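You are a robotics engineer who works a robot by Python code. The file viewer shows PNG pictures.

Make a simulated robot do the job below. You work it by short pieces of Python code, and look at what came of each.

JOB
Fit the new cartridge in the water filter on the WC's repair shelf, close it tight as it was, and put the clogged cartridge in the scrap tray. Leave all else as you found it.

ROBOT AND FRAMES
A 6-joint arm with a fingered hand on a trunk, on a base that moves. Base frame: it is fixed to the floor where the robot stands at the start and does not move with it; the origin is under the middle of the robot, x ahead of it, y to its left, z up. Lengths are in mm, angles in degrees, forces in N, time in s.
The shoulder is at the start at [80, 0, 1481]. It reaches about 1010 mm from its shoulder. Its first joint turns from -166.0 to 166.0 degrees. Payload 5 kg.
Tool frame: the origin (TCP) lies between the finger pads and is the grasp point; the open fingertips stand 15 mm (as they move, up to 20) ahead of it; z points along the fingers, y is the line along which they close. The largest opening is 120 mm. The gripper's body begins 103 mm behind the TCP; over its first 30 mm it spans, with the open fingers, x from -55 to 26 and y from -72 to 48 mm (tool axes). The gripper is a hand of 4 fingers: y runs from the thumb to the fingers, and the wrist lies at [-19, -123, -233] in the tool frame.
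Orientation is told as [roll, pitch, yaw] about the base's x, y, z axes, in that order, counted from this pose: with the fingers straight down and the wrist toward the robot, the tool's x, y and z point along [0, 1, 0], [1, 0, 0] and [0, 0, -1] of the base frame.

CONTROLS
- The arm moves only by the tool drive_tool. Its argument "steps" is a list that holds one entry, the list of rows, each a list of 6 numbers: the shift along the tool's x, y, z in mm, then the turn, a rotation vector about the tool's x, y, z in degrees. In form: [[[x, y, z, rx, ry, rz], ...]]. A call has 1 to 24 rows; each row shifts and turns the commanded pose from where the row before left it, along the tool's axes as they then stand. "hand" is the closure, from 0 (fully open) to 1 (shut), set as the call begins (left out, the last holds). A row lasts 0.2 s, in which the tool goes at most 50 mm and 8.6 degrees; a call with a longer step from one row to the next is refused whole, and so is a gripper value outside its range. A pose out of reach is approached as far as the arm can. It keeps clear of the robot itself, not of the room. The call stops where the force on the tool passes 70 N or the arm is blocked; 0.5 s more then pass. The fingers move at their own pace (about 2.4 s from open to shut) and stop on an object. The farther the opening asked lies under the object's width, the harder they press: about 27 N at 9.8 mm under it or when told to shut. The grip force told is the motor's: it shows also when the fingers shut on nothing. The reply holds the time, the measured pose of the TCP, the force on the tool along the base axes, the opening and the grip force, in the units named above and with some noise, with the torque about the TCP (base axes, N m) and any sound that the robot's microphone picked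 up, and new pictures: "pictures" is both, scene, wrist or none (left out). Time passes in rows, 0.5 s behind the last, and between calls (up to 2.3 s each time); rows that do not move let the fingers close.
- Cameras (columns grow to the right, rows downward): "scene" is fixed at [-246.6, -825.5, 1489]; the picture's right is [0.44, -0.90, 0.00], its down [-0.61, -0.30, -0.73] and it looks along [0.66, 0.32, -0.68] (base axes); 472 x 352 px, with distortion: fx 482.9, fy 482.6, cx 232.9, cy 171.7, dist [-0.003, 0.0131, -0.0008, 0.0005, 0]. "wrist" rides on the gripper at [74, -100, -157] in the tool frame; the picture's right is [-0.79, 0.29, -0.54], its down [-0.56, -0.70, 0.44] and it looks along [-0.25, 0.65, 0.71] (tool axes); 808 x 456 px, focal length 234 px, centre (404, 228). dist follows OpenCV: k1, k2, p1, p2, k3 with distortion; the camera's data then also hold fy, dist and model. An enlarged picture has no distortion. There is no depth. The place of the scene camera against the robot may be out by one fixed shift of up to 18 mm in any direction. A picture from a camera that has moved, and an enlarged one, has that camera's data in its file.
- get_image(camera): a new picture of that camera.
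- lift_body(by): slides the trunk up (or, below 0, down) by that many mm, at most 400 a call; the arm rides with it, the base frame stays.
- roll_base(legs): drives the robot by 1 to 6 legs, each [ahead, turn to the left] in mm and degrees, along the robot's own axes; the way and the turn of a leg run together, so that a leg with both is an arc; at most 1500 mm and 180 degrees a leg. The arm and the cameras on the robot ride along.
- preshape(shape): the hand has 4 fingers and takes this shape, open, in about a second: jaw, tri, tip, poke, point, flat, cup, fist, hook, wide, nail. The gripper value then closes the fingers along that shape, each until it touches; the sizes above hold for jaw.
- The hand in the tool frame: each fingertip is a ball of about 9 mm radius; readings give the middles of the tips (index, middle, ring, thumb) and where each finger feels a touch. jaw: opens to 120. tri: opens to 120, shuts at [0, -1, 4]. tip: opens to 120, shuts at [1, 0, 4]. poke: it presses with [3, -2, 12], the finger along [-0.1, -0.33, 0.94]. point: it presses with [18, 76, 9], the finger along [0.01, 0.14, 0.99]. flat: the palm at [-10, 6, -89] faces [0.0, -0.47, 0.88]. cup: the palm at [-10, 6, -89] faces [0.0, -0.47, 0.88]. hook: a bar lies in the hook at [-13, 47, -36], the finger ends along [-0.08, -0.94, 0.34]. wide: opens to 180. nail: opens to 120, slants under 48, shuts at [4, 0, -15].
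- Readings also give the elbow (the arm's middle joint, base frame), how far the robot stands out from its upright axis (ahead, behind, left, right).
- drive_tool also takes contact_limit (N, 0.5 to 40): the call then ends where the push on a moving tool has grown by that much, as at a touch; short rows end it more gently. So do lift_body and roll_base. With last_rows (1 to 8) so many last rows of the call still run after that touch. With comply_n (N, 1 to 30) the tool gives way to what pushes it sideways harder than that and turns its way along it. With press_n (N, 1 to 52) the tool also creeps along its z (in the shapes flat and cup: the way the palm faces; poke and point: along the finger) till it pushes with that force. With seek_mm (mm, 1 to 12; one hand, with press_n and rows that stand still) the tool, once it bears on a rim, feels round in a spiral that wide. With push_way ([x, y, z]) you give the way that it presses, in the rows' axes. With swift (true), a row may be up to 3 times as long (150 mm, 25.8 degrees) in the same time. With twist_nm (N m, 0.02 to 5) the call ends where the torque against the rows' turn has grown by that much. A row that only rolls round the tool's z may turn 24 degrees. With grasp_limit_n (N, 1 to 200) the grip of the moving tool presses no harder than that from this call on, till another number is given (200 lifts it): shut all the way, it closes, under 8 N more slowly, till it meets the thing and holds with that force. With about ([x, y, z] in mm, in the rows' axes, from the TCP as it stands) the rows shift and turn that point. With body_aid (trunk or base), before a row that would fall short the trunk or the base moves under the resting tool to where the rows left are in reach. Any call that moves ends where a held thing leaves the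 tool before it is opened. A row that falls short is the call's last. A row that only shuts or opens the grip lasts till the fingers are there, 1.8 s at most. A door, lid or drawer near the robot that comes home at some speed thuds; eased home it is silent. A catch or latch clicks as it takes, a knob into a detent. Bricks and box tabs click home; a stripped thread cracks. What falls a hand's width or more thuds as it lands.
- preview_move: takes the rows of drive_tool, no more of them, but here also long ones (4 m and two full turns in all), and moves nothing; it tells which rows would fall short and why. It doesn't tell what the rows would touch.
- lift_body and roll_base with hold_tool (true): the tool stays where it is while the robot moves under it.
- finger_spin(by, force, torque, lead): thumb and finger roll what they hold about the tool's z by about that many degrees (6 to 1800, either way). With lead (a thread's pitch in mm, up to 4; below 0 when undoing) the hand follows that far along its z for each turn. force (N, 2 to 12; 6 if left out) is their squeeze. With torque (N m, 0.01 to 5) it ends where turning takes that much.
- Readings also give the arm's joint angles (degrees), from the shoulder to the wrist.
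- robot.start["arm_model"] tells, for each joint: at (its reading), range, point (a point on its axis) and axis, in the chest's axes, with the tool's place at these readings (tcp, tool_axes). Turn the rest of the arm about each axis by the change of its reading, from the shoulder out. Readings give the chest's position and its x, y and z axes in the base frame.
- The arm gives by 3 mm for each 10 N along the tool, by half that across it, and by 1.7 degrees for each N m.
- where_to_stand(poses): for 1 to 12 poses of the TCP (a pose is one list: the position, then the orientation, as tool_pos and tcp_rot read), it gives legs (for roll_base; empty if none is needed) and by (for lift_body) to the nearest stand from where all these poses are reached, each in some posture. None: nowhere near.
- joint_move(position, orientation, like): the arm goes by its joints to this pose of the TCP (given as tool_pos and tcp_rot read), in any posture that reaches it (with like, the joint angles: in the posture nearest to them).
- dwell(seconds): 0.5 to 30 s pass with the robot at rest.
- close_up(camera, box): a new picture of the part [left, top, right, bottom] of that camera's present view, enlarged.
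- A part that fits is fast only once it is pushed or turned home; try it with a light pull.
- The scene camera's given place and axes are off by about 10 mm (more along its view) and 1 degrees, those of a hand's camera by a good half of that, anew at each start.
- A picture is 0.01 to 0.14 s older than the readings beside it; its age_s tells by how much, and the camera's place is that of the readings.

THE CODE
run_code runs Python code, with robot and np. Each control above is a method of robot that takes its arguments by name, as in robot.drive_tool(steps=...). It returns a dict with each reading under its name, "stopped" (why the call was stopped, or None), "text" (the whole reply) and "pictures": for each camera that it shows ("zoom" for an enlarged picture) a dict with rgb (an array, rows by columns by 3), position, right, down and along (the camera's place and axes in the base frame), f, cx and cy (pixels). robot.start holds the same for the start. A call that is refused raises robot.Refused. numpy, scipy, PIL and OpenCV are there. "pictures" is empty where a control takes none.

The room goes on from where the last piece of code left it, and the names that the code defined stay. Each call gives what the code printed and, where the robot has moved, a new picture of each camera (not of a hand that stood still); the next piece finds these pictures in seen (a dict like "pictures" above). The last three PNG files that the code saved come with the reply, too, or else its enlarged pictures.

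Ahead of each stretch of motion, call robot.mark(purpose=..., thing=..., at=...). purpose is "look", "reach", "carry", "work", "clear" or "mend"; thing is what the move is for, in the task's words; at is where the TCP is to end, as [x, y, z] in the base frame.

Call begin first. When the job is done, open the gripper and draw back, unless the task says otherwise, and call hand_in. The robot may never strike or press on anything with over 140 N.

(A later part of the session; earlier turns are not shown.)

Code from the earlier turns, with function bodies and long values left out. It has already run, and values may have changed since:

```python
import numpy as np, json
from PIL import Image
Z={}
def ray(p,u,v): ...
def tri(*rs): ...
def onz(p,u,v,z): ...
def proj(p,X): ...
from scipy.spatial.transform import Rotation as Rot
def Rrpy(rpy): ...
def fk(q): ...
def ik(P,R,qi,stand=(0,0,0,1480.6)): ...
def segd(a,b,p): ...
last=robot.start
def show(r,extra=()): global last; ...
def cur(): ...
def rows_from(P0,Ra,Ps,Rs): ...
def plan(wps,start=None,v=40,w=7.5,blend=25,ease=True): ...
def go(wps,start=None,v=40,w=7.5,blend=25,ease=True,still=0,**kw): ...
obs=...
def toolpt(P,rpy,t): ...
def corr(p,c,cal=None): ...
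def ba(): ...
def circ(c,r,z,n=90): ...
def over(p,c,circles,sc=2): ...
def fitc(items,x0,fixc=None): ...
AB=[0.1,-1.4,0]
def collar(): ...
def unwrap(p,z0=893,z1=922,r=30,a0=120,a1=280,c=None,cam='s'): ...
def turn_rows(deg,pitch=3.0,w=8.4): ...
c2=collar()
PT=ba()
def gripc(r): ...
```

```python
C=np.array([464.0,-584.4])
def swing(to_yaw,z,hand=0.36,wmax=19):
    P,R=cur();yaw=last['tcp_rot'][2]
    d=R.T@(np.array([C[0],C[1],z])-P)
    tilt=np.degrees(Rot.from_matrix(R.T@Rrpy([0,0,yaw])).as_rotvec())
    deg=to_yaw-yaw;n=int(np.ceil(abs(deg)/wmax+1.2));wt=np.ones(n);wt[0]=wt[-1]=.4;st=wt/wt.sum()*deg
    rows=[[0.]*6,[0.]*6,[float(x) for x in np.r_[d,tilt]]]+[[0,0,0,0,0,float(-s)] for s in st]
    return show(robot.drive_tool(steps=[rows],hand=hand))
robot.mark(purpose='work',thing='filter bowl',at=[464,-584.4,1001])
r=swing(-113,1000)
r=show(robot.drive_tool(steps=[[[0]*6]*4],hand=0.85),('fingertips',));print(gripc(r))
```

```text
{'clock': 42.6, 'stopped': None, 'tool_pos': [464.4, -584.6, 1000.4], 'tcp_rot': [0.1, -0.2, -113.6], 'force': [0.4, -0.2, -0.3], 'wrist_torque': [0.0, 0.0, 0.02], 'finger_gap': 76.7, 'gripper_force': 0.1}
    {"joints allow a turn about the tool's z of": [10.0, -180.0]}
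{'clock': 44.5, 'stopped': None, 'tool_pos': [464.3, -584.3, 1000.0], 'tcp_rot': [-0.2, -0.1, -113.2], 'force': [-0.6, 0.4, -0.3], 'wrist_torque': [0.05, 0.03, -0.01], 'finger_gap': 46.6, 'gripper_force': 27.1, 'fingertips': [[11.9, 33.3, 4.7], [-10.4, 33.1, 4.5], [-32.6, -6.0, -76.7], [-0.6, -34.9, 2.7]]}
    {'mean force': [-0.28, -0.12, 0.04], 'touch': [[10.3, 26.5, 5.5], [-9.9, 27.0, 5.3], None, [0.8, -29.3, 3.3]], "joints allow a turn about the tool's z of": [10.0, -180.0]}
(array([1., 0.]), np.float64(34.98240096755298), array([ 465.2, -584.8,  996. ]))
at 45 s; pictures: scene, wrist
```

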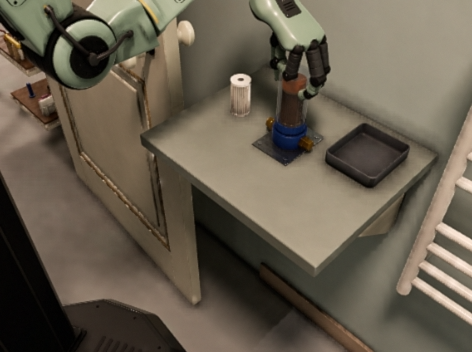

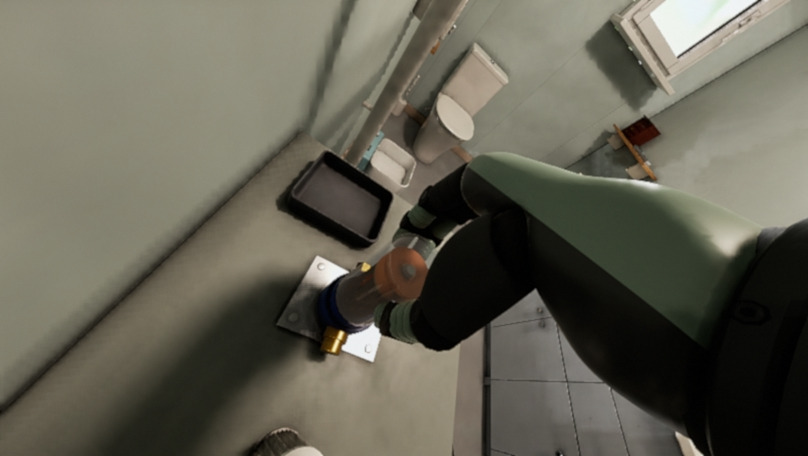

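```python
r=show(robot.drive_tool(steps=[turn_rows(178,pitch=6.5)],about=[0.3,-0.5,0],twist_nm=0.6),('fingertips','joint angles'));print(gripc(r))
c3=collar()
Image.fromarray(np.vstack([unwrap(Z['ref_collar'],z1=928),unwrap(c3,z1=928)])).save('a.png')
```

```text
{'clock': 49.8, 'stopped': None, 'tool_pos': [465.6, -585.0, 1001.7], 'tcp_rot': [0.1, 0.1, 64.6], 'force': [-2.8, -1.4, 0.3], 'wrist_torque': [-0.04, 0.05, -0.01], 'finger_gap': 45.1, 'gripper_force': 27.1, 'fingertips': [[11.9, 33.3, 4.7], [-11.0, 31.4, 5.5], [-33.4, -5.7, -77.8], [1.1, -35.8, 4.6]], 'joint angles': [-39.3, 26.9, 0.0, 76.0, 37.6, -111.8, -97.7]}
    {'touch': [[10.3, 26.7, 5.2], [-8.8, 26.4, 5.2], None, [1.3, -28.9, 3.9]], "joints allow a turn about the tool's z of": [190.0, 0.0]}
(array([ 3.2, -0.7]), np.float64(35.12908966593244), array([ 462.4, -584.3,  997.7]))
at 50 s; pictures: scene, wrist, a.png
```

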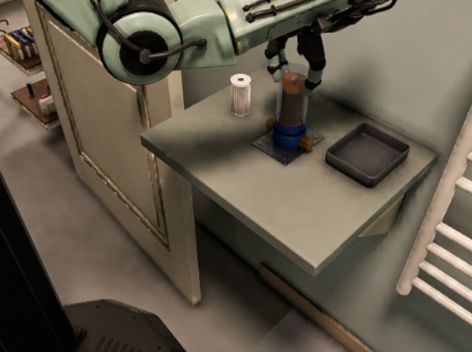

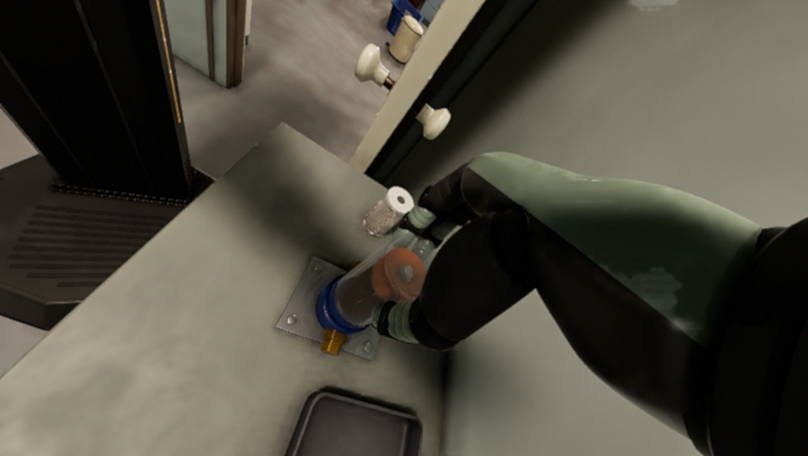

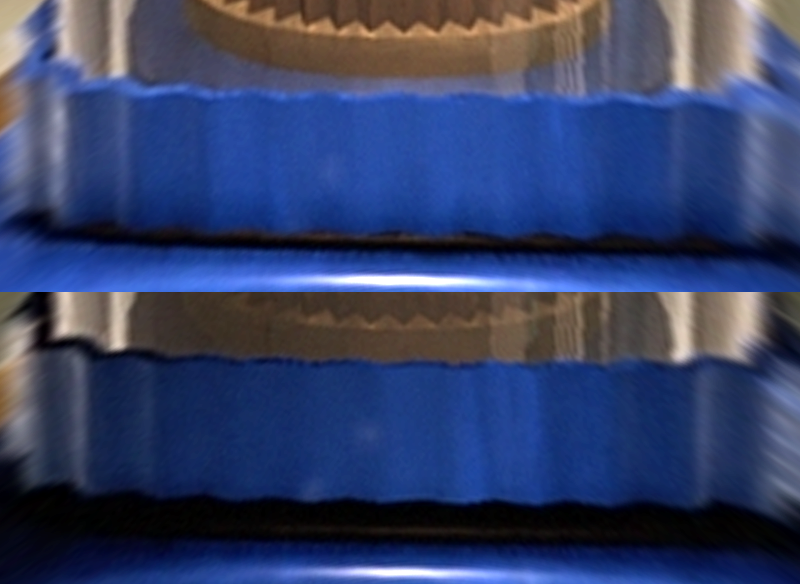

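```python
r=show(robot.drive_tool(steps=[[[0,0,-2,0,0,0]]*3],contact_limit=7),('fingertips',))
```

```text
{'clock': 50.9, 'stopped': "stopped in row 3: the force on the tool changed by as much as was asked; the commanded pose now lies on the row's line, as far along as the tool got", 'tool_pos': [464.5, -584.5, 1001.3], 'tcp_rot': [0.3, 0.1, 64.5], 'force': [-1.8, -1.2, -3.7], 'wrist_torque': [-0.04, -0.04, -0.05], 'finger_gap': 44.8, 'gripper_force': 27.5, 'fingertips': [[11.9, 33.3, 4.7], [-11.0, 31.4, 5.5], [-33.4, -5.7, -77.8], [0.7, -35.3, 2.8]]}
    {'touch': [[9.2, 26.8, 5.0], [-9.5, 25.7, 5.6], None, [1.6, -28.3, 3.3]], "joints allow a turn about the tool's z of": [190.0, 0.0], 'stopped in row 3': "the force on the tool changed by as much as was asked; the commanded pose now lies on the row's line, as far along as the tool got"}
at 51 s; pictures: scene, wrist
```

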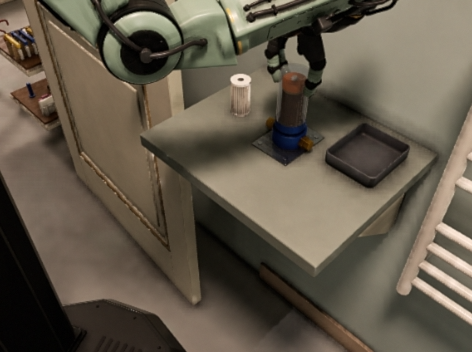

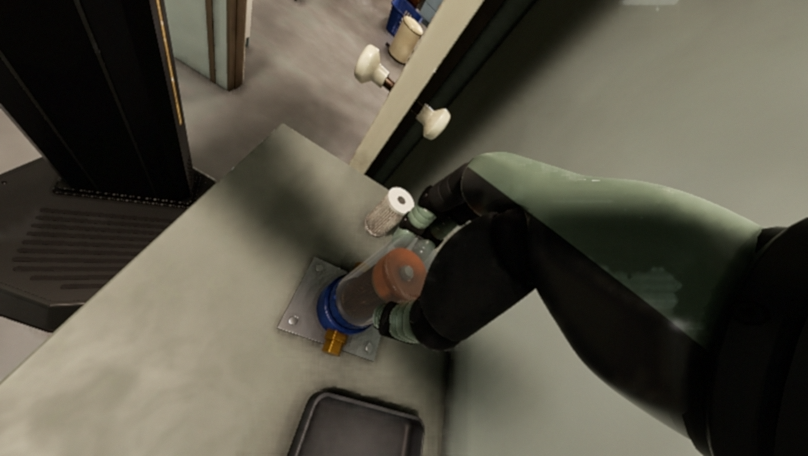

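```python
r=swing(-113,1001.5)
r=show(robot.drive_tool(steps=[[[0]*6]*4],hand=0.85),('fingertips',));print(gripc(r))
r=show(robot.drive_tool(steps=[turn_rows(178,pitch=10)],about=[0.3,-0.5,0],twist_nm=0.6),('fingertips','joint angles'));print(gripc(r))
c4=collar()
Image.fromarray(np.vstack([unwrap(Z['ref_collar'],z1=928),unwrap(c4,z1=928)])).save('a.png')
```

```text
{'clock': 56.1, 'stopped': None, 'tool_pos': [465.1, -582.8, 1003.1], 'tcp_rot': [0.4, -0.1, -113.0], 'force': [-0.2, -0.4, 0.9], 'wrist_torque': [0.03, 0.03, 0.0], 'finger_gap': 76.0, 'gripper_force': 0.1}
    {"joints allow a turn about the tool's z of": [10.0, -180.0]}
{'clock': 58.0, 'stopped': None, 'tool_pos': [464.0, -583.3, 1002.5], 'tcp_rot': [0.2, 0.0, -112.9], 'force': [-1.7, -2.2, -1.2], 'wrist_torque': [-0.08, 0.0, -0.01], 'finger_gap': 45.6, 'gripper_force': 26.8, 'fingertips': [[11.3, 34.1, 5.5], [-12.6, 32.7, 4.1], [-33.4, -7.0, -75.3], [-0.5, -34.7, 2.7]]}
    {'mean force': [-0.35, -0.97, 0.16], 'touch': [[10.4, 27.5, 5.7], [-10.1, 26.9, 4.3], None, [1.1, -28.6, 3.3]], "joints allow a turn about the tool's z of": [10.0, -180.0]}
(array([1.3, 0.4]), np.float64(35.15139948346737), array([ 465. , -584.2,  998.5]))
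{'clock': 63.1, 'stopped': None, 'tool_pos': [464.8, -583.3, 1004.8], 'tcp_rot': [-0.6, -0.4, 65.2], 'force': [-3.8, -2.1, -5.7], 'wrist_torque': [-0.08, 0.05, -0.03], 'finger_gap': 43.9, 'gripper_force': 26.9, 'fingertips': [[10.3, 32.7, 5.6], [-10.9, 32.0, 4.5], [-33.2, -4.9, -77.8], [0.4, -36.7, 3.2]], 'joint angles': [-39.1, 26.7, 0.0, 76.7, 38.2, -112.3, -98.1]}
    {'touch': [[10.3, 26.9, 5.6], [-9.1, 25.9, 5.1], None, [1.2, -29.4, 4.4]], "joints allow a turn about the tool's z of": [190.0, 0.0]}
(array([ 0.8, -1.4]), np.float64(35.34964424706975), array([ 463.5, -584.2, 1000.8]))
at 63 s; pictures: scene, wrist, a.png
```

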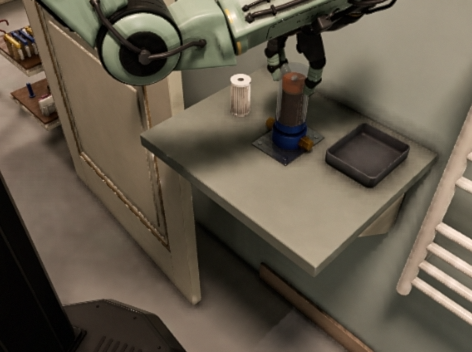

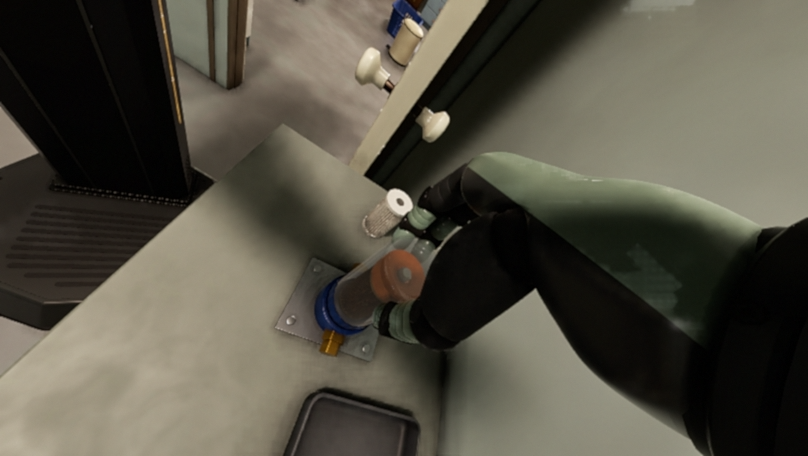

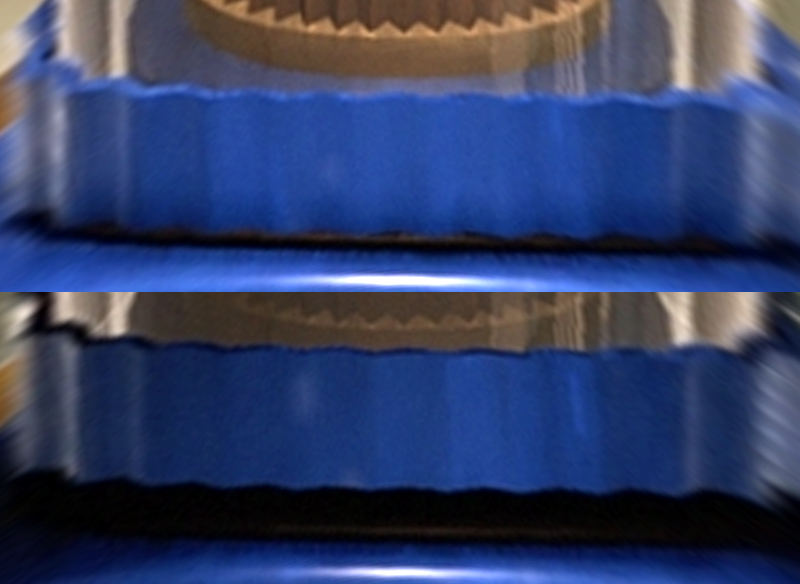

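```python
r=swing(-113,1003)
r=show(robot.drive_tool(steps=[[[0]*6]*4],hand=0.85),('fingertips',));print(gripc(r))
r=show(robot.drive_tool(steps=[turn_rows(178,pitch=10)],about=[0.3,-0.5,0],twist_nm=0.6),('fingertips','joint angles'));print(gripc(r))
c5=collar()
Image.fromarray(np.vstack([unwrap(Z['ref_collar'],z1=928),unwrap(c5,z1=928)])).save('a.png')
```

```text
{'clock': 68.6, 'stopped': None, 'tool_pos': [464.8, -583.6, 1005.1], 'tcp_rot': [-0.2, -0.5, -113.0], 'force': [-0.2, 0.9, 0.5], 'wrist_torque': [0.0, -0.01, -0.03], 'finger_gap': 77.9, 'gripper_force': 0.0}
    {"joints allow a turn about the tool's z of": [10.0, -180.0]}
{'clock': 70.7, 'stopped': None, 'tool_pos': [465.7, -584.1, 1004.8], 'tcp_rot': [-0.4, -0.2, -112.7], 'force': [0.0, -1.8, -0.6], 'wrist_torque': [0.05, 0.0, 0.04], 'finger_gap': 45.8, 'gripper_force': 27.3, 'fingertips': [[11.7, 33.3, 4.5], [-12.0, 33.6, 4.1], [-33.4, -6.5, -76.3], [-0.2, -33.5, 4.7]]}
    {'mean force': [-0.41, -0.87, 0.24], 'touch': [[9.2, 28.2, 5.4], [-10.3, 27.6, 5.3], None, [0.7, -27.8, 3.9]], "joints allow a turn about the tool's z of": [10.0, -180.0]}
(array([-0.6,  1. ]), np.float64(34.526049255150966), array([ 464.8, -584.8, 1000.8]))
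{'clock': 75.7, 'stopped': None, 'tool_pos': [463.8, -583.5, 1008.0], 'tcp_rot': [0.0, 0.3, 65.2], 'force': [-5.0, 1.8, -7.7], 'wrist_torque': [0.07, -0.04, -0.03], 'finger_gap': 43.9, 'gripper_force': 27.0, 'fingertips': [[11.5, 32.5, 4.9], [-10.3, 30.8, 5.0], [-32.6, -5.6, -78.4], [1.0, -35.4, 3.9]], 'joint angles': [-39.4, 27.0, 0.0, 76.8, 37.6, -112.9, -97.4]}
    {'touch': [[9.3, 27.7, 4.7], [-8.7, 26.0, 5.0], None, [2.1, -29.2, 3.4]], "joints allow a turn about the tool's z of": [190.0, 0.0]}
(array([ 3.1, -1. ]), np.float64(34.49702340878304), array([ 460.5, -583.1, 1004. ]))
at 76 s; pictures: scene, wrist, a.png
```

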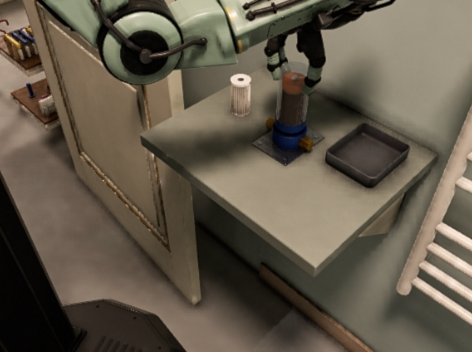

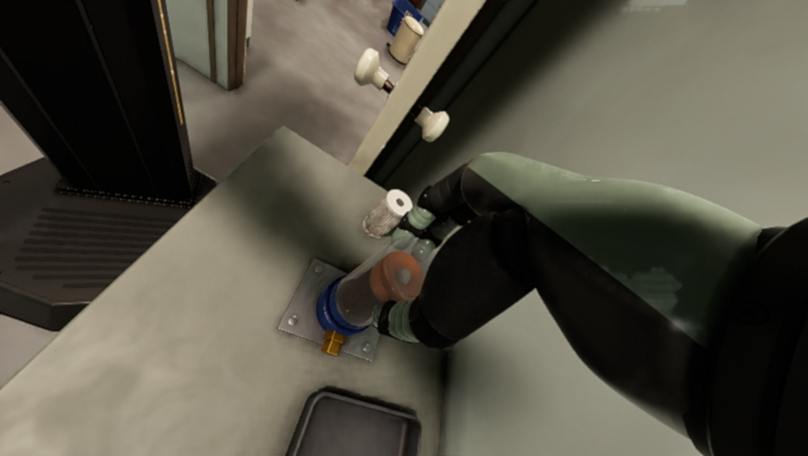

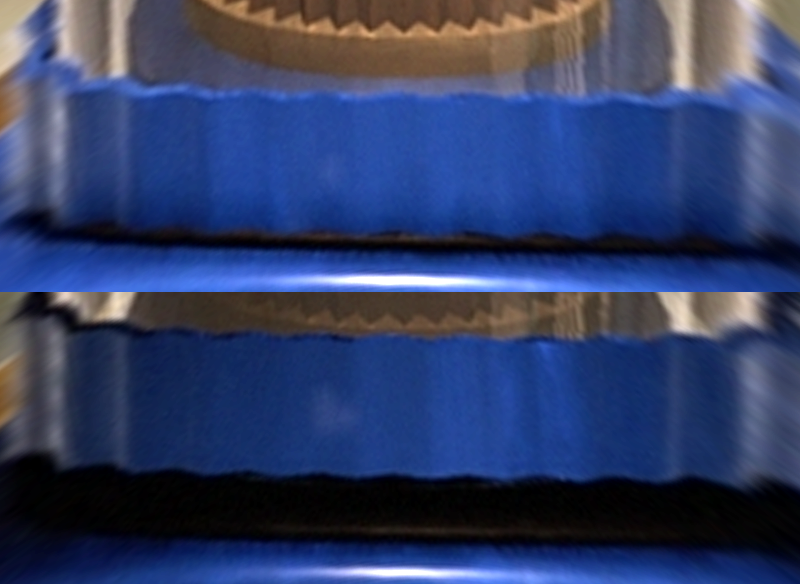

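```python
r=swing(-113,1004)
r=show(robot.drive_tool(steps=[[[0]*6]*4],hand=0.85),('fingertips',));print(gripc(r));g5=r
r=show(robot.drive_tool(steps=[turn_rows(93,pitch=17)],about=[0.3,-0.3,0],twist_nm=0.6),('fingertips','joint angles'));print(gripc(r))
c6=collar()
Image.fromarray(np.vstack([unwrap(Z['ref_collar'],z1=935),unwrap(c6,z1=935)])).save('a.png')
```

```text
{'clock': 81.5, 'stopped': None, 'tool_pos': [465.9, -583.6, 1006.6], 'tcp_rot': [-0.2, -0.2, -113.3], 'force': [-0.4, 0.2, 0.1], 'wrist_torque': [0.01, -0.02, 0.0], 'finger_gap': 77.5, 'gripper_force': 0.1}
    {"joints allow a turn about the tool's z of": [10.0, -180.0]}
{'clock': 83.6, 'stopped': None, 'tool_pos': [465.6, -583.1, 1005.4], 'tcp_rot': [-0.4, -0.3, -113.1], 'force': [-0.1, -2.6, 0.0], 'wrist_torque': [-0.07, 0.0, 0.04], 'finger_gap': 45.3, 'gripper_force': 26.5, 'fingertips': [[12.4, 33.5, 4.4], [-12.5, 33.8, 4.7], [-32.6, -6.4, -76.5], [-0.2, -33.7, 4.7]]}
    {'mean force': [-0.45, -1.49, 0.13], 'touch': [[9.0, 27.3, 4.8], [-9.1, 29.6, 5.1], None, [1.3, -26.3, 4.2]], "joints allow a turn about the tool's z of": [10.0, -180.0]}
(array([-0.4,  1.1]), np.float64(34.82743627377259), array([ 464.7, -584. , 1001.4]))
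{'clock': 86.6, 'stopped': None, 'tool_pos': [465.8, -582.8, 1006.9], 'tcp_rot': [-0.1, -0.1, -20.0], 'force': [-4.6, 2.7, -3.7], 'wrist_torque': [0.03, 0.07, 0.02], 'finger_gap': 43.7, 'gripper_force': 26.8, 'fingertips': [[12.0, 31.5, 5.2], [-10.8, 33.7, 5.5], [-32.9, -5.0, -77.6], [0.0, -36.1, 4.3]], 'joint angles': [-45.3, 4.5, 0.0, 109.2, 11.2, -78.4, -17.5]}
    {'touch': [[9.0, 26.0, 5.9], [-9.4, 27.0, 4.7], None, [0.4, -28.7, 4.1]], "joints allow a turn about the tool's z of": [100.0, -90.0]}
(array([-2.6, -0.8]), np.float64(35.42716486115216), array([ 464.2, -585. , 1002.9]))
at 87 s; pictures: scene, wrist, a.png
```

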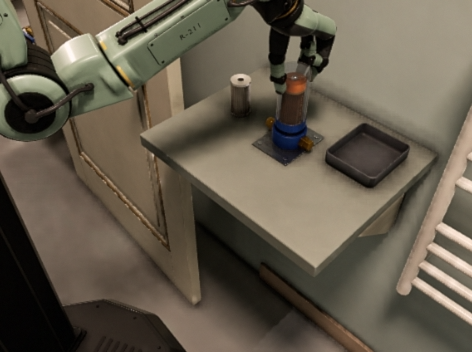

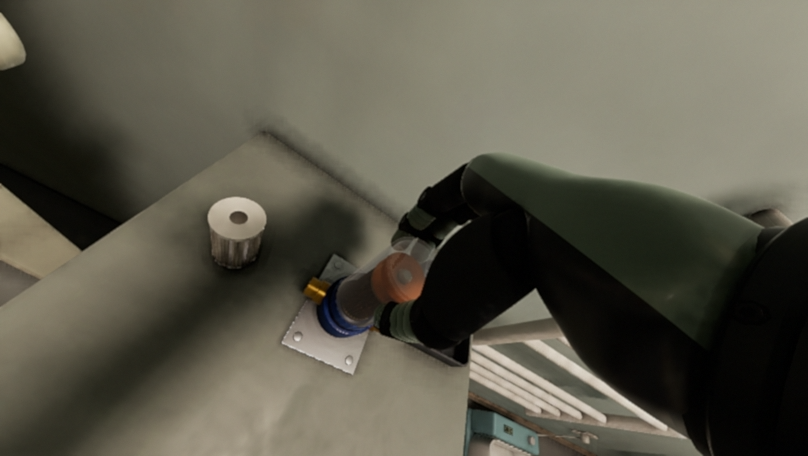

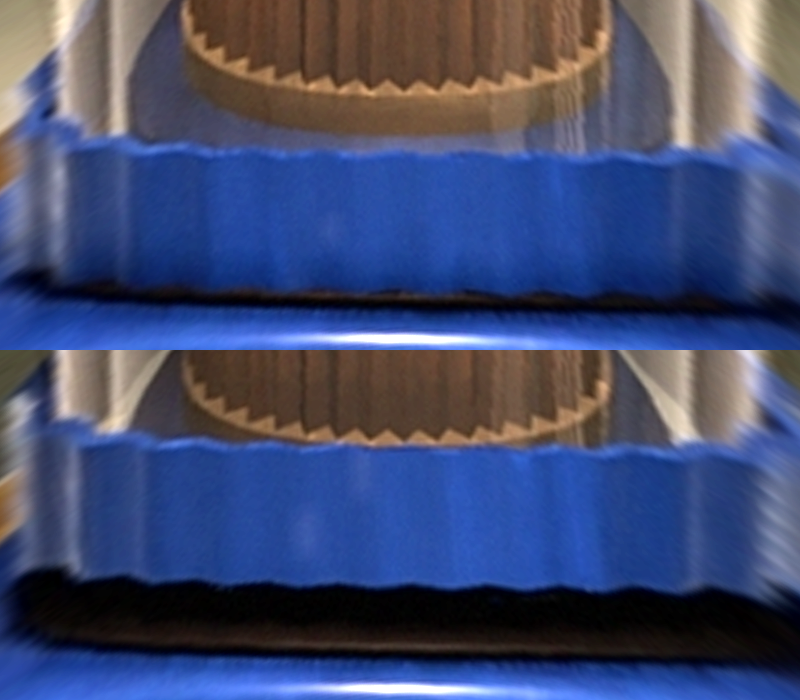

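```python
r=show(robot.drive_tool(steps=[turn_rows(85,pitch=8)],about=[0,-0.3,0],twist_nm=0.6),('fingertips','joint angles'));print(gripc(r))
c7=collar()
Image.fromarray(np.vstack([unwrap(Z['ref_collar'],z1=935),unwrap(c7,z1=935)])).save('a.png')
```

```text
{'clock': 89.2, 'stopped': None, 'tool_pos': [464.5, -584.0, 1008.4], 'tcp_rot': [0.1, -0.1, 64.6], 'force': [-7.1, 1.9, -10.9], 'wrist_torque': [-0.06, -0.01, -0.04], 'finger_gap': 43.7, 'gripper_force': 27.3, 'fingertips': [[12.0, 31.5, 5.2], [-11.2, 32.2, 5.0], [-32.9, -5.0, -77.6], [2.2, -35.3, 3.7]], 'joint angles': [-39.2, 26.9, 0.0, 77.1, 38.1, -112.9, -96.8]}
    {'touch': [[8.9, 27.0, 4.9], [-8.1, 26.7, 5.2], None, [1.8, -29.1, 3.8]], "joints allow a turn about the tool's z of": [190.0, 0.0]}
(array([-0.6, -0.8]), np.float64(34.63942011774154), array([ 464.7, -584.9, 1004.4]))
at 89 s; pictures: scene, wrist, a.png
```

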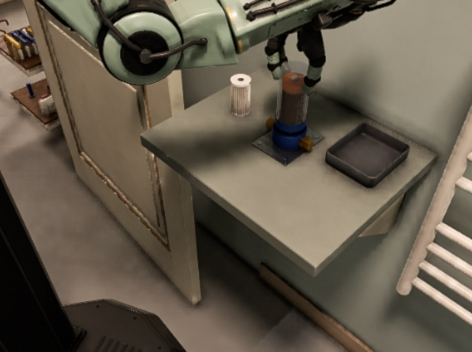

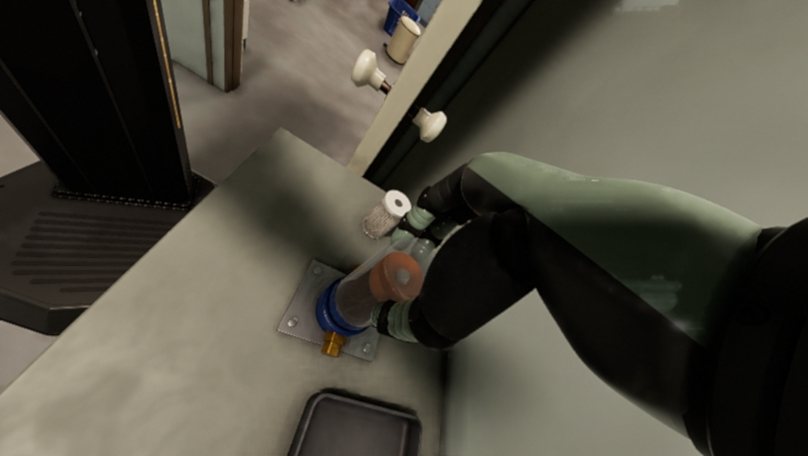

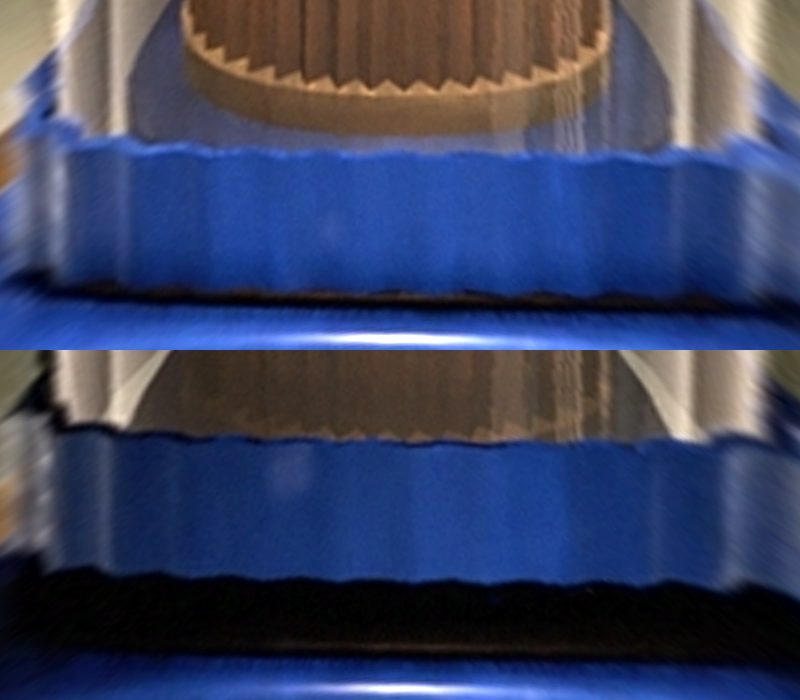

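```python
def swing(to_yaw,z,hand=0.36,wmax=19):
    P,R=cur();yaw=last['tcp_rot'][2];F=np.array(last['force'])
    Pc=P-F*np.array([.15,.15,.3])
    d=R.T@(np.array([C[0],C[1],z])-Pc)
    tilt=np.degrees(Rot.from_matrix(R.T@Rrpy([0,0,yaw])).as_rotvec())*.6
    deg=to_yaw-yaw;n=int(np.ceil(abs(deg)/wmax+1.2));wt=np.ones(n);wt[0]=wt[-1]=.4;st=wt/wt.sum()*deg
    rows=[[0.]*6,[float(x) for x in np.r_[d,tilt]]]+[[0,0,0,0,0,float(-s)] for s in st]
    return show(robot.drive_tool(steps=[rows],hand=hand))
r=swing(-113,1006.5)
r=show(robot.drive_tool(steps=[[[0]*6]*4],hand=0.85),('fingertips',));print(gripc(r));g6=r
r=show(robot.drive_tool(steps=[turn_rows(93,pitch=20)],about=[0.3,-0.3,0],twist_nm=0.6),('fingertips','joint angles'));print(gripc(r))
c8=collar()
Image.fromarray(np.vstack([unwrap(Z['ref_collar'],z1=935),unwrap(c8,z1=935)])).save('a.png')
```

```text
{'clock': 94.5, 'stopped': None, 'tool_pos': [465.0, -583.9, 1008.0], 'tcp_rot': [-0.3, -0.3, -112.8], 'force': [-1.2, 0.7, 0.5], 'wrist_torque': [-0.02, 0.0, -0.02], 'finger_gap': 78.5, 'gripper_force': 0.1}
    {"joints allow a turn about the tool's z of": [10.0, -180.0]}
{'clock': 96.7, 'stopped': None, 'tool_pos': [463.7, -583.3, 1007.9], 'tcp_rot': [-0.3, -0.1, -113.0], 'force': [-1.2, -0.3, 0.1], 'wrist_torque': [0.03, 0.02, -0.06], 'finger_gap': 45.4, 'gripper_force': 27.1, 'fingertips': [[12.0, 32.0, 5.1], [-10.8, 33.3, 4.6], [-32.6, -6.6, -77.4], [-0.2, -34.9, 3.8]]}
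    {'mean force': [-0.56, -0.74, 0.34], 'touch': [[8.8, 26.4, 5.3], [-9.1, 28.6, 4.8], None, [-0.1, -28.0, 4.0]], "joints allow a turn about the tool's z of": [10.0, -180.0]}
(array([-1.3, -0.1]), np.float64(34.77394596364668), array([ 462.6, -582.7, 1003.9]))
{'clock': 99.8, 'stopped': None, 'tool_pos': [464.4, -584.0, 1009.8], 'tcp_rot': [-0.1, 0.3, -19.7], 'force': [-4.7, -0.4, -9.3], 'wrist_torque': [-0.07, -0.02, -0.05], 'finger_gap': 43.1, 'gripper_force': 26.9, 'fingertips': [[12.1, 32.1, 5.1], [-10.8, 31.6, 5.0], [-32.6, -6.6, -77.4], [1.1, -35.7, 3.3]], 'joint angles': [-45.0, 4.8, 0.0, 109.1, 11.5, -79.1, -17.9]}
    {'touch': [[9.3, 25.9, 4.6], [-9.5, 27.2, 5.5], None, [1.0, -28.5, 3.8]], "joints allow a turn about the tool's z of": [100.0, -90.0]}
(array([ 1.4, -1. ]), np.float64(34.75016493774533), array([ 463.9, -582.4, 1005.8]))
at 100 s; pictures: scene, wrist, a.png
```

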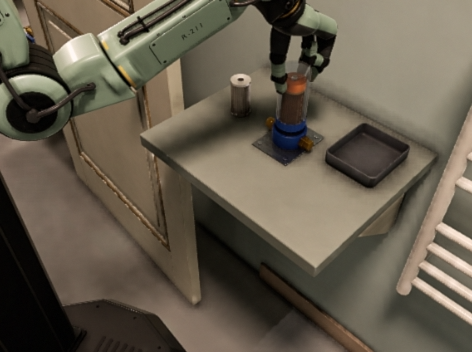

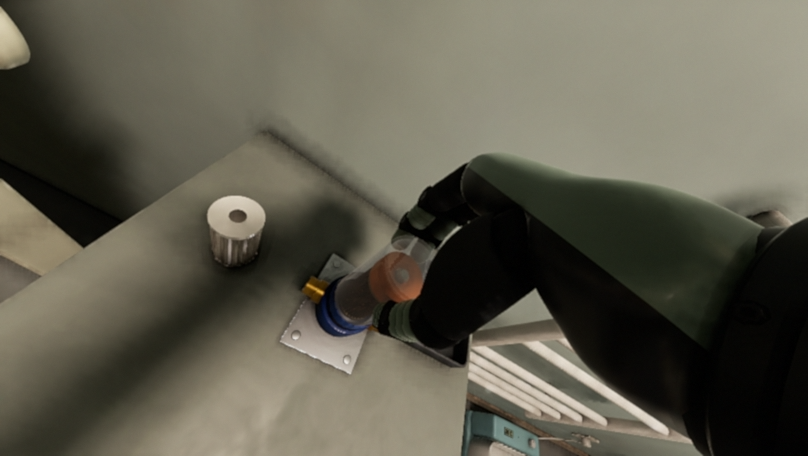

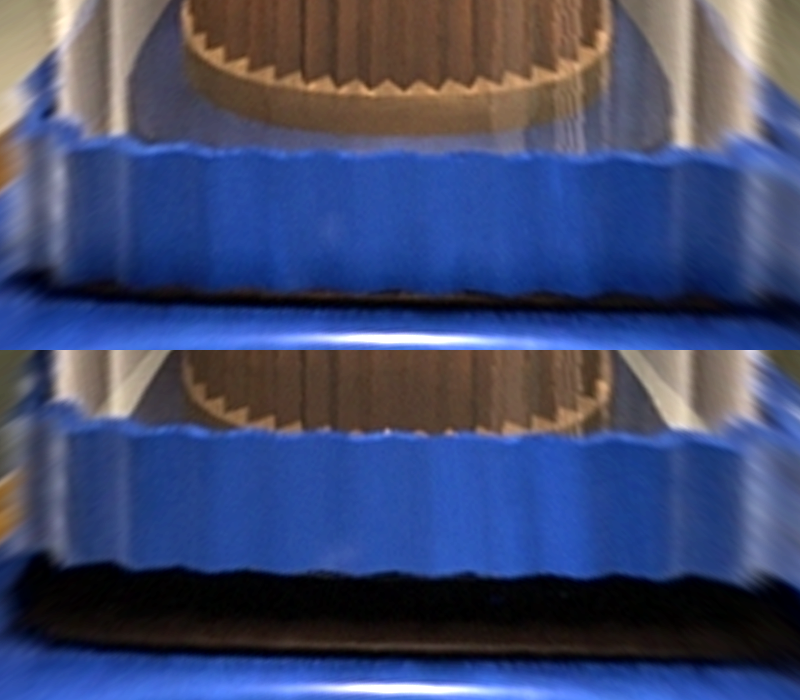

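```python
r=show(robot.drive_tool(steps=[turn_rows(85,pitch=2)],about=[0,-0.3,0],twist_nm=0.6),('fingertips','joint angles'));print(gripc(r))
c9=collar()
Image.fromarray(np.vstack([unwrap(Z['ref_collar'],z1=935),unwrap(c9,z1=935)])).save('a.png')
```

```text
{'clock': 102.4, 'stopped': None, 'tool_pos': [465.0, -583.4, 1009.5], 'tcp_rot': [-0.1, -0.1, 65.0], 'force': [-3.4, 0.4, -9.4], 'wrist_torque': [-0.07, 0.03, -0.04], 'finger_gap': 43.1, 'gripper_force': 26.5, 'fingertips': [[12.1, 32.1, 5.1], [-10.8, 31.6, 5.0], [-33.1, -5.2, -77.7], [2.1, -36.1, 4.1]], 'joint angles': [-39.2, 27.1, 0.0, 77.0, 38.0, -113.0, -97.2]}
    {'touch': [[9.4, 25.9, 5.1], [-7.5, 26.0, 5.2], None, [1.1, -29.5, 3.8]], "joints allow a turn about the tool's z of": [190.0, 0.0]}
(array([ 1.4, -1.2]), np.float64(34.94767693379851), array([ 463.3, -583.9, 1005.5]))
at 102 s; pictures: scene, wrist, a.png
```

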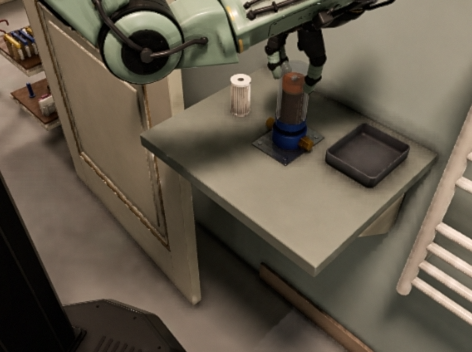

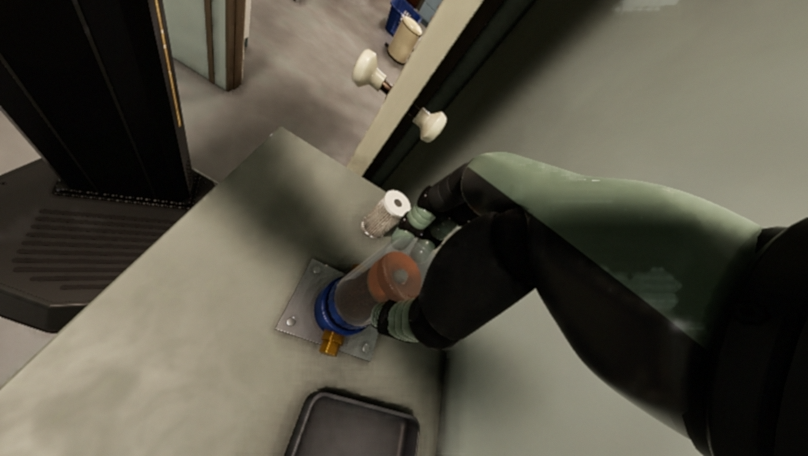

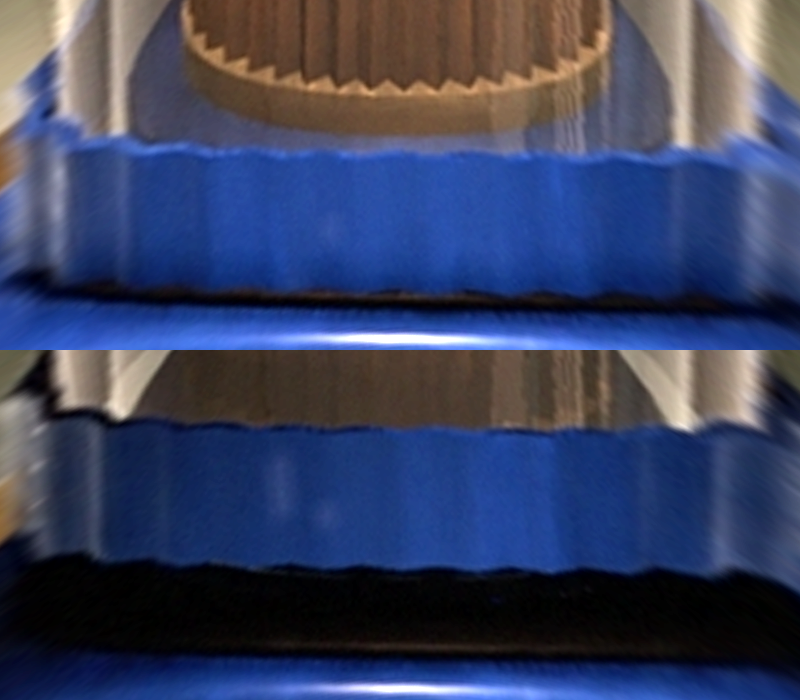

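```python
r=swing(-113,1007)
r=show(robot.drive_tool(steps=[[[0]*6]*4],hand=0.85),('fingertips',));print(gripc(r));g7=r
r=show(robot.drive_tool(steps=[turn_rows(83,pitch=20)],about=[0.3,-0.3,0],twist_nm=0.6),('fingertips','joint angles'));print(gripc(r))
c10=collar()
Image.fromarray(np.vstack([unwrap(Z['ref_collar'],z1=935),unwrap(c10,z1=935)])).save('a.png')
```

```text
{'clock': 107.8, 'stopped': None, 'tool_pos': [462.0, -584.3, 1007.8], 'tcp_rot': [-0.3, -0.4, -113.0], 'force': [0.1, -0.3, 0.7], 'wrist_torque': [-0.01, 0.02, 0.03], 'finger_gap': 75.1, 'gripper_force': 0.0}
    {"joints allow a turn about the tool's z of": [10.0, -180.0]}
{'clock': 109.8, 'stopped': None, 'tool_pos': [462.3, -584.0, 1007.5], 'tcp_rot': [-0.4, -0.3, -112.7], 'force': [-0.3, 0.4, -0.3], 'wrist_torque': [0.05, 0.0, 0.01], 'finger_gap': 45.5, 'gripper_force': 27.2, 'fingertips': [[12.1, 31.8, 4.7], [-12.2, 31.7, 4.8], [-32.7, -7.2, -76.7], [-0.3, -34.7, 2.8]]}
    {'mean force': [0.22, -0.24, 0.09], 'touch': [[8.8, 26.9, 5.0], [-9.2, 26.4, 5.4], None, [0.1, -28.3, 4.2]], "joints allow a turn about the tool's z of": [10.0, -180.0]}
(array([ 0.1, -0.4]), np.float64(34.336956835387454), array([ 462.5, -583.7, 1003.5]))
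{'clock': 112.5, 'stopped': None, 'tool_pos': [464.0, -585.4, 1012.8], 'tcp_rot': [-0.4, 0.1, -29.6], 'force': [-0.4, -0.3, -0.6], 'wrist_torque': [-0.04, 0.03, 0.03], 'finger_gap': 45.1, 'gripper_force': 27.1, 'fingertips': [[12.1, 31.8, 4.7], [-11.0, 31.9, 4.8], [-33.4, -4.8, -77.5], [-1.3, -35.2, 3.1]], 'joint angles': [-47.9, 3.7, 0.0, 111.0, 3.7, -78.0, -6.2]}
    {'touch': [[9.1, 27.1, 5.1], [-9.4, 27.4, 4.9], None, [-0.1, -29.2, 3.8]], "joints allow a turn about the tool's z of": [90.0, -100.0]}
(array([ 0.4, -0.7]), np.float64(34.540492499875484), array([ 463.6, -584.7, 1008.8]))
at 112 s; pictures: scene, wrist, a.png
```

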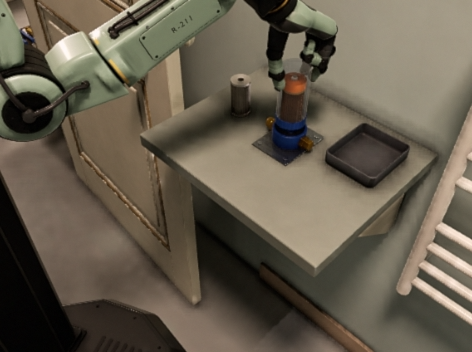

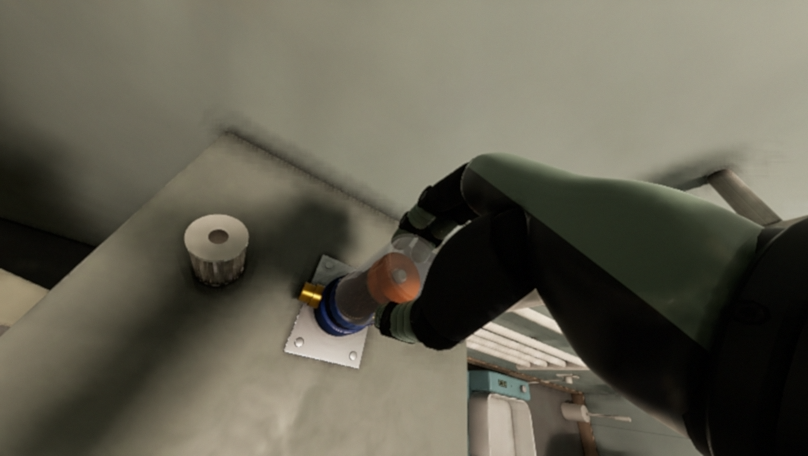

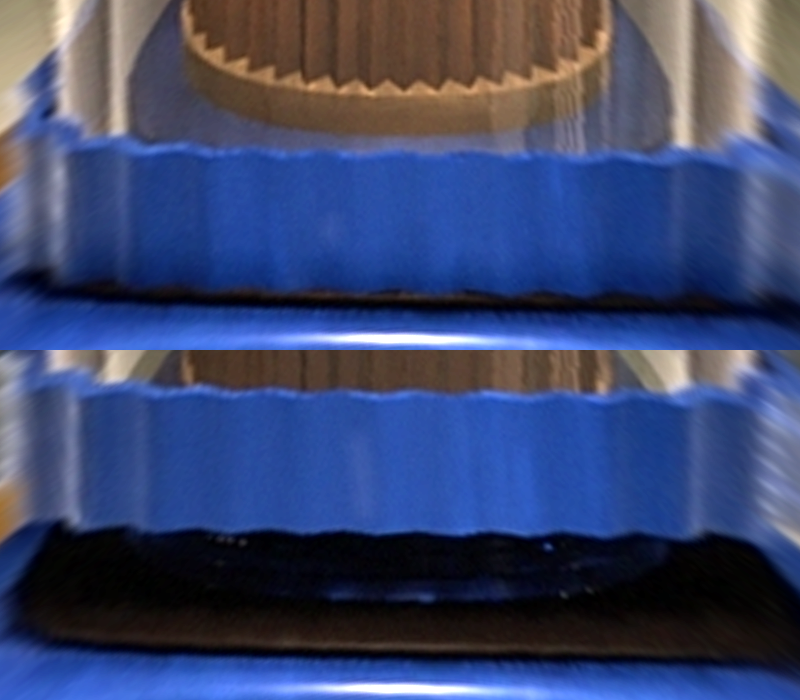

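```python
free_pose=cur();free_r=last
Z['free_top']=robot.close_up(camera='scene',box=[255,50,334,109])['pictures']['zoom'];Z['free_collar']=c10
Z['free_w']=robot.close_up(camera='wrist',box=[280,225,440,375])['pictures']['zoom']
BOWL=np.array([335,-647.])
robot.mark(purpose='carry',thing='filter bowl',at=[335,-647,961])
P,R=cur()
r=go([(P+[0,0,118],R)],v=16)
print(r['joint angles'])
Z['up_s']=robot.close_up(camera='scene',box=[235,0,355,170])['pictures']['zoom']
```

```text
{'clock': 114.6, 'stopped': None, 'tool_pos': [465.0, -586.5, 1129.8], 'tcp_rot': [-0.3, 0.2, -29.7], 'force': [0.1, 0.3, -1.3], 'wrist_torque': [0.0, -0.02, 0.01], 'finger_gap': 44.7, 'gripper_force': 26.9}
    {'touch': [[9.5, 26.4, 4.5], [-9.3, 26.6, 6.0], None, [-0.6, -30.0, 4.1]], "joints allow a turn about the tool's z of": [60.0, -60.0]}
[-47.8, 11.8, 0.0, 122.5, 3.6, -97.6, -4.9]
at 115 s; pictures: scene, wrist, 089_zoom.png, 090_zoom.png, 092_zoom.png
```

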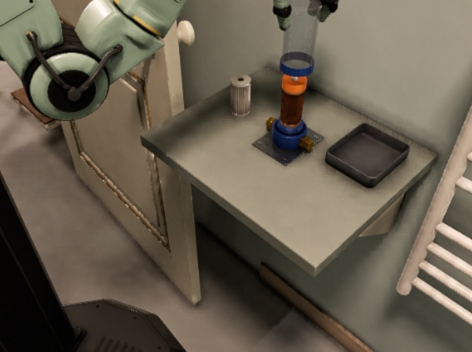

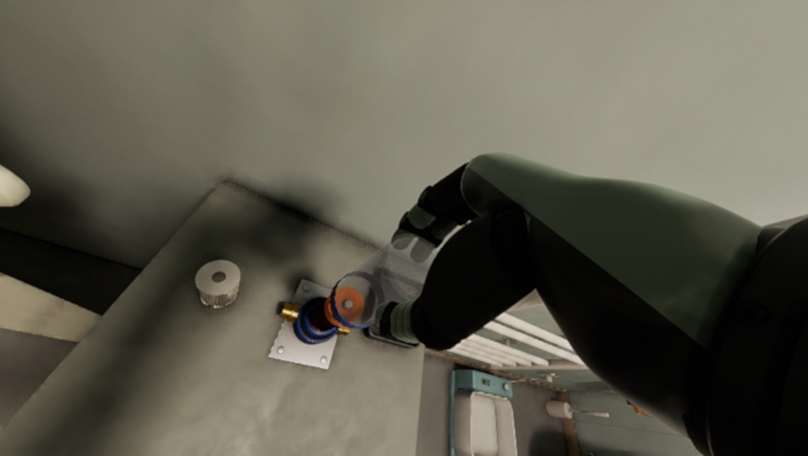

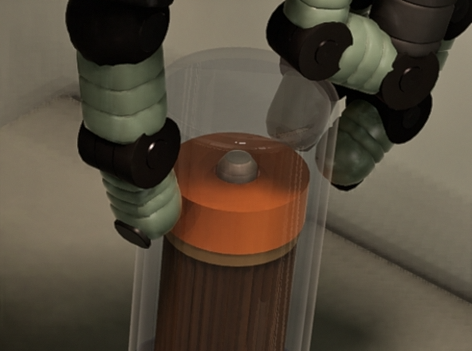

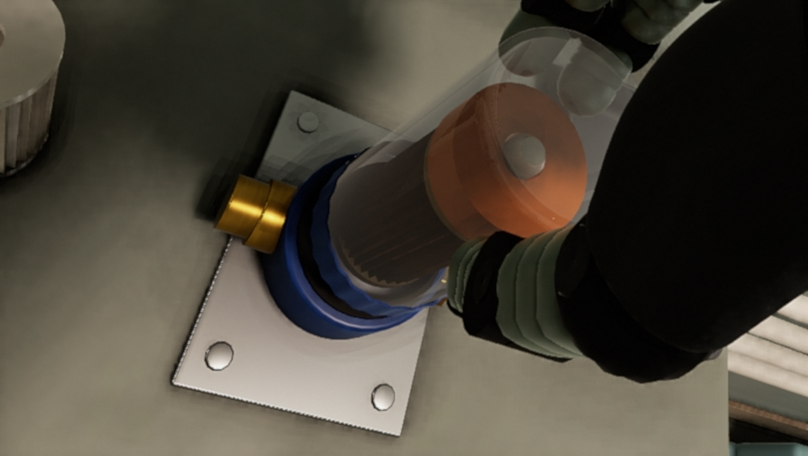

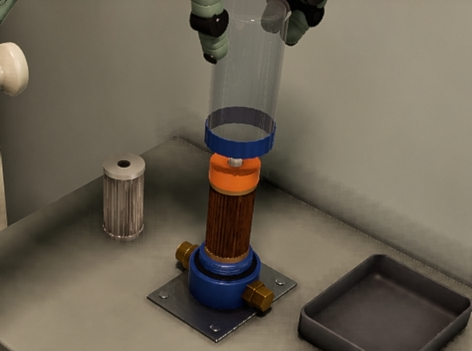

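```python
Z['up_s2']=robot.close_up(camera='scene',box=[257,45,336,104])['pictures']['zoom']
Z['up_w']=robot.close_up(camera='wrist',box=[275,255,410,350])['pictures']['zoom']
Z['neck']=collar()
up_r=last
P,R=cur()
r=go([([410,-612,1125],R),([335,-647,1040],R),([335,-647,970],R)],v=35,blend=30)
r=show(robot.drive_tool(steps=[[[0,0,3,0,0,0]]*6],contact_limit=3.5,pictures='both'))
```

```text
{'clock': 116.9, 'stopped': None, 'tool_pos': [333.4, -645.8, 968.7], 'tcp_rot': [-0.1, 0.4, -29.6], 'force': [0.2, 0.5, -1.0], 'wrist_torque': [-0.01, -0.02, -0.01], 'finger_gap': 44.5, 'gripper_force': 27.0}
    {'touch': [[8.8, 27.5, 5.1], [-9.2, 27.2, 5.3], None, [-1.3, -29.0, 3.7]], "joints allow a turn about the tool's z of": [110.0, -80.0]}
{'clock': 118.6, 'stopped': "stopped in row 6: the force on the tool changed by as much as was asked; the commanded pose now lies on the row's line, as far along as the tool got", 'tool_pos': [334.1, -645.8, 959.7], 'tcp_rot': [-0.1, 0.4, -29.6], 'force': [-0.6, -0.8, 0.9], 'wrist_torque': [0.01, -0.02, 0.0], 'finger_gap': 44.5, 'gripper_force': 27.0}
    {'touch': [[8.9, 26.9, 5.5], [-8.9, 27.1, 4.3], None, [-0.8, -29.9, 4.0]], "joints allow a turn about the tool's z of": [110.0, -80.0], 'stopped in row 6': "the force on the tool changed by as much as was asked; the commanded pose now lies on the row's line, as far along as the tool got"}
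at 119 s; pictures: scene, wrist, 094_zoom.png, 095_zoom.png, 096_zoom.png
```

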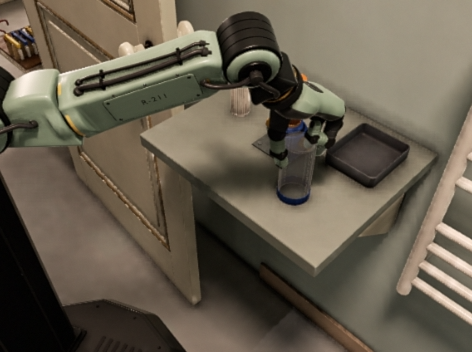

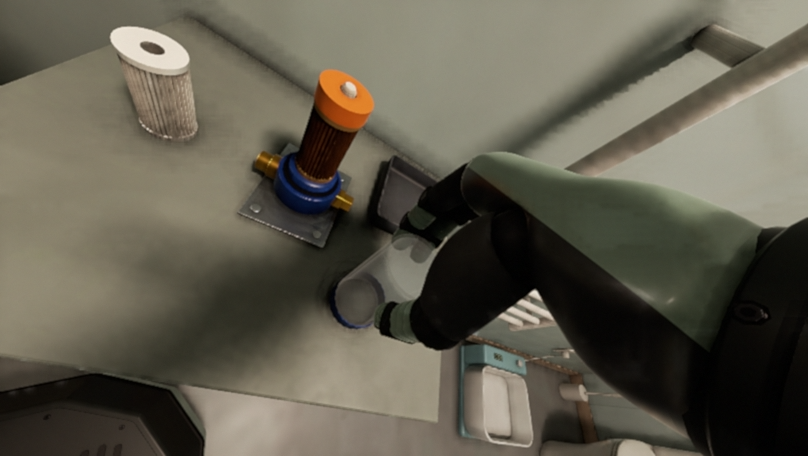

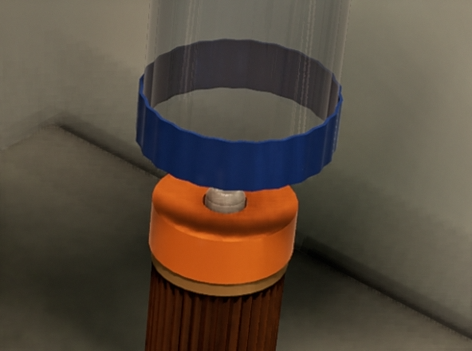

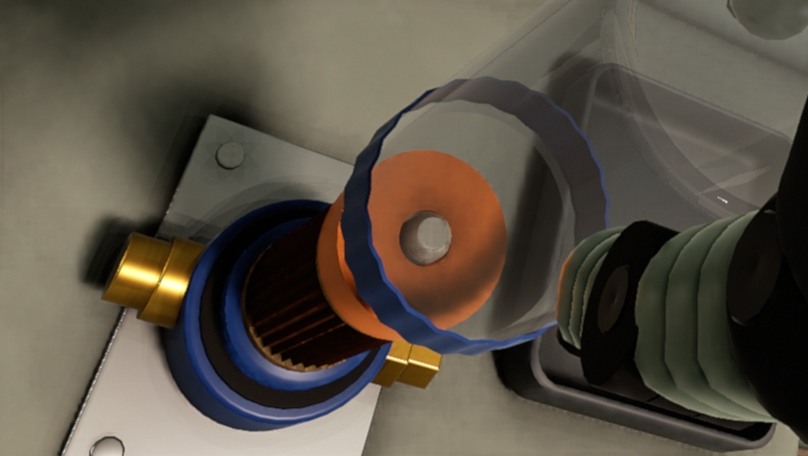

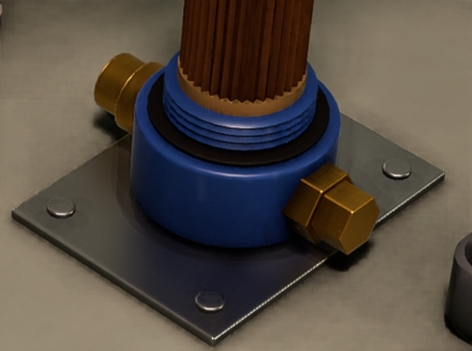

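```python
bowl_r=last;print(gripc(last))
Z['w7_f']=robot.close_up(camera='wrist',box=[220,55,420,255])['pictures']['zoom']
Z['w7_n']=robot.close_up(camera='wrist',box=[85,15,225,145])['pictures']['zoom']
P,R=cur();Rv=Rrpy([0,0,-30])
robot.mark(purpose='clear',thing='filter bowl',at=[334,-646,1030])
r=show(robot.drive_tool(steps=[[[0]*6]*2+plan([(P+[0,0,50],R)],v=25)],hand=0.36))
robot.mark(purpose='reach',thing='orange ring on the cartridge',at=[464.3,-584.7,1007.5])
r=go([([345,-641,1045],Rv),([464.3,-584.7,1050],Rv),([464.3,-584.7,1030],Rv)],v=35,blend=20,hand=0.42,pictures='both')
Z['b_s']=robot.close_up(camera='scene',box=[235,125,355,215])['pictures']['zoom']
```

```text
(array([-1.4, -0.4]), np.float64(34.5403739907329), array([ 333.1, -646.8,  955.7]))
{'clock': 121.1, 'stopped': None, 'tool_pos': [336.1, -645.2, 1008.3], 'tcp_rot': [-0.2, 0.3, -29.7], 'force': [0.7, 0.4, -1.0], 'wrist_torque': [-0.02, 0.01, 0.04], 'finger_gap': 77.3, 'gripper_force': 0.0}
    {"joints allow a turn about the tool's z of": [100.0, -70.0]}
{'clock': 123.0, 'stopped': None, 'tool_pos': [461.9, -583.5, 1030.3], 'tcp_rot': [-0.2, 0.2, -30.2], 'force': [0.8, -0.3, -0.7], 'wrist_torque': [0.02, -0.01, 0.01], 'finger_gap': 70.0, 'gripper_force': 0.1}
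    {"joints allow a turn about the tool's z of": [90.0, -90.0]}
at 123 s; pictures: scene, wrist, 100_zoom.png, 101_zoom.png, 104_zoom.png
```

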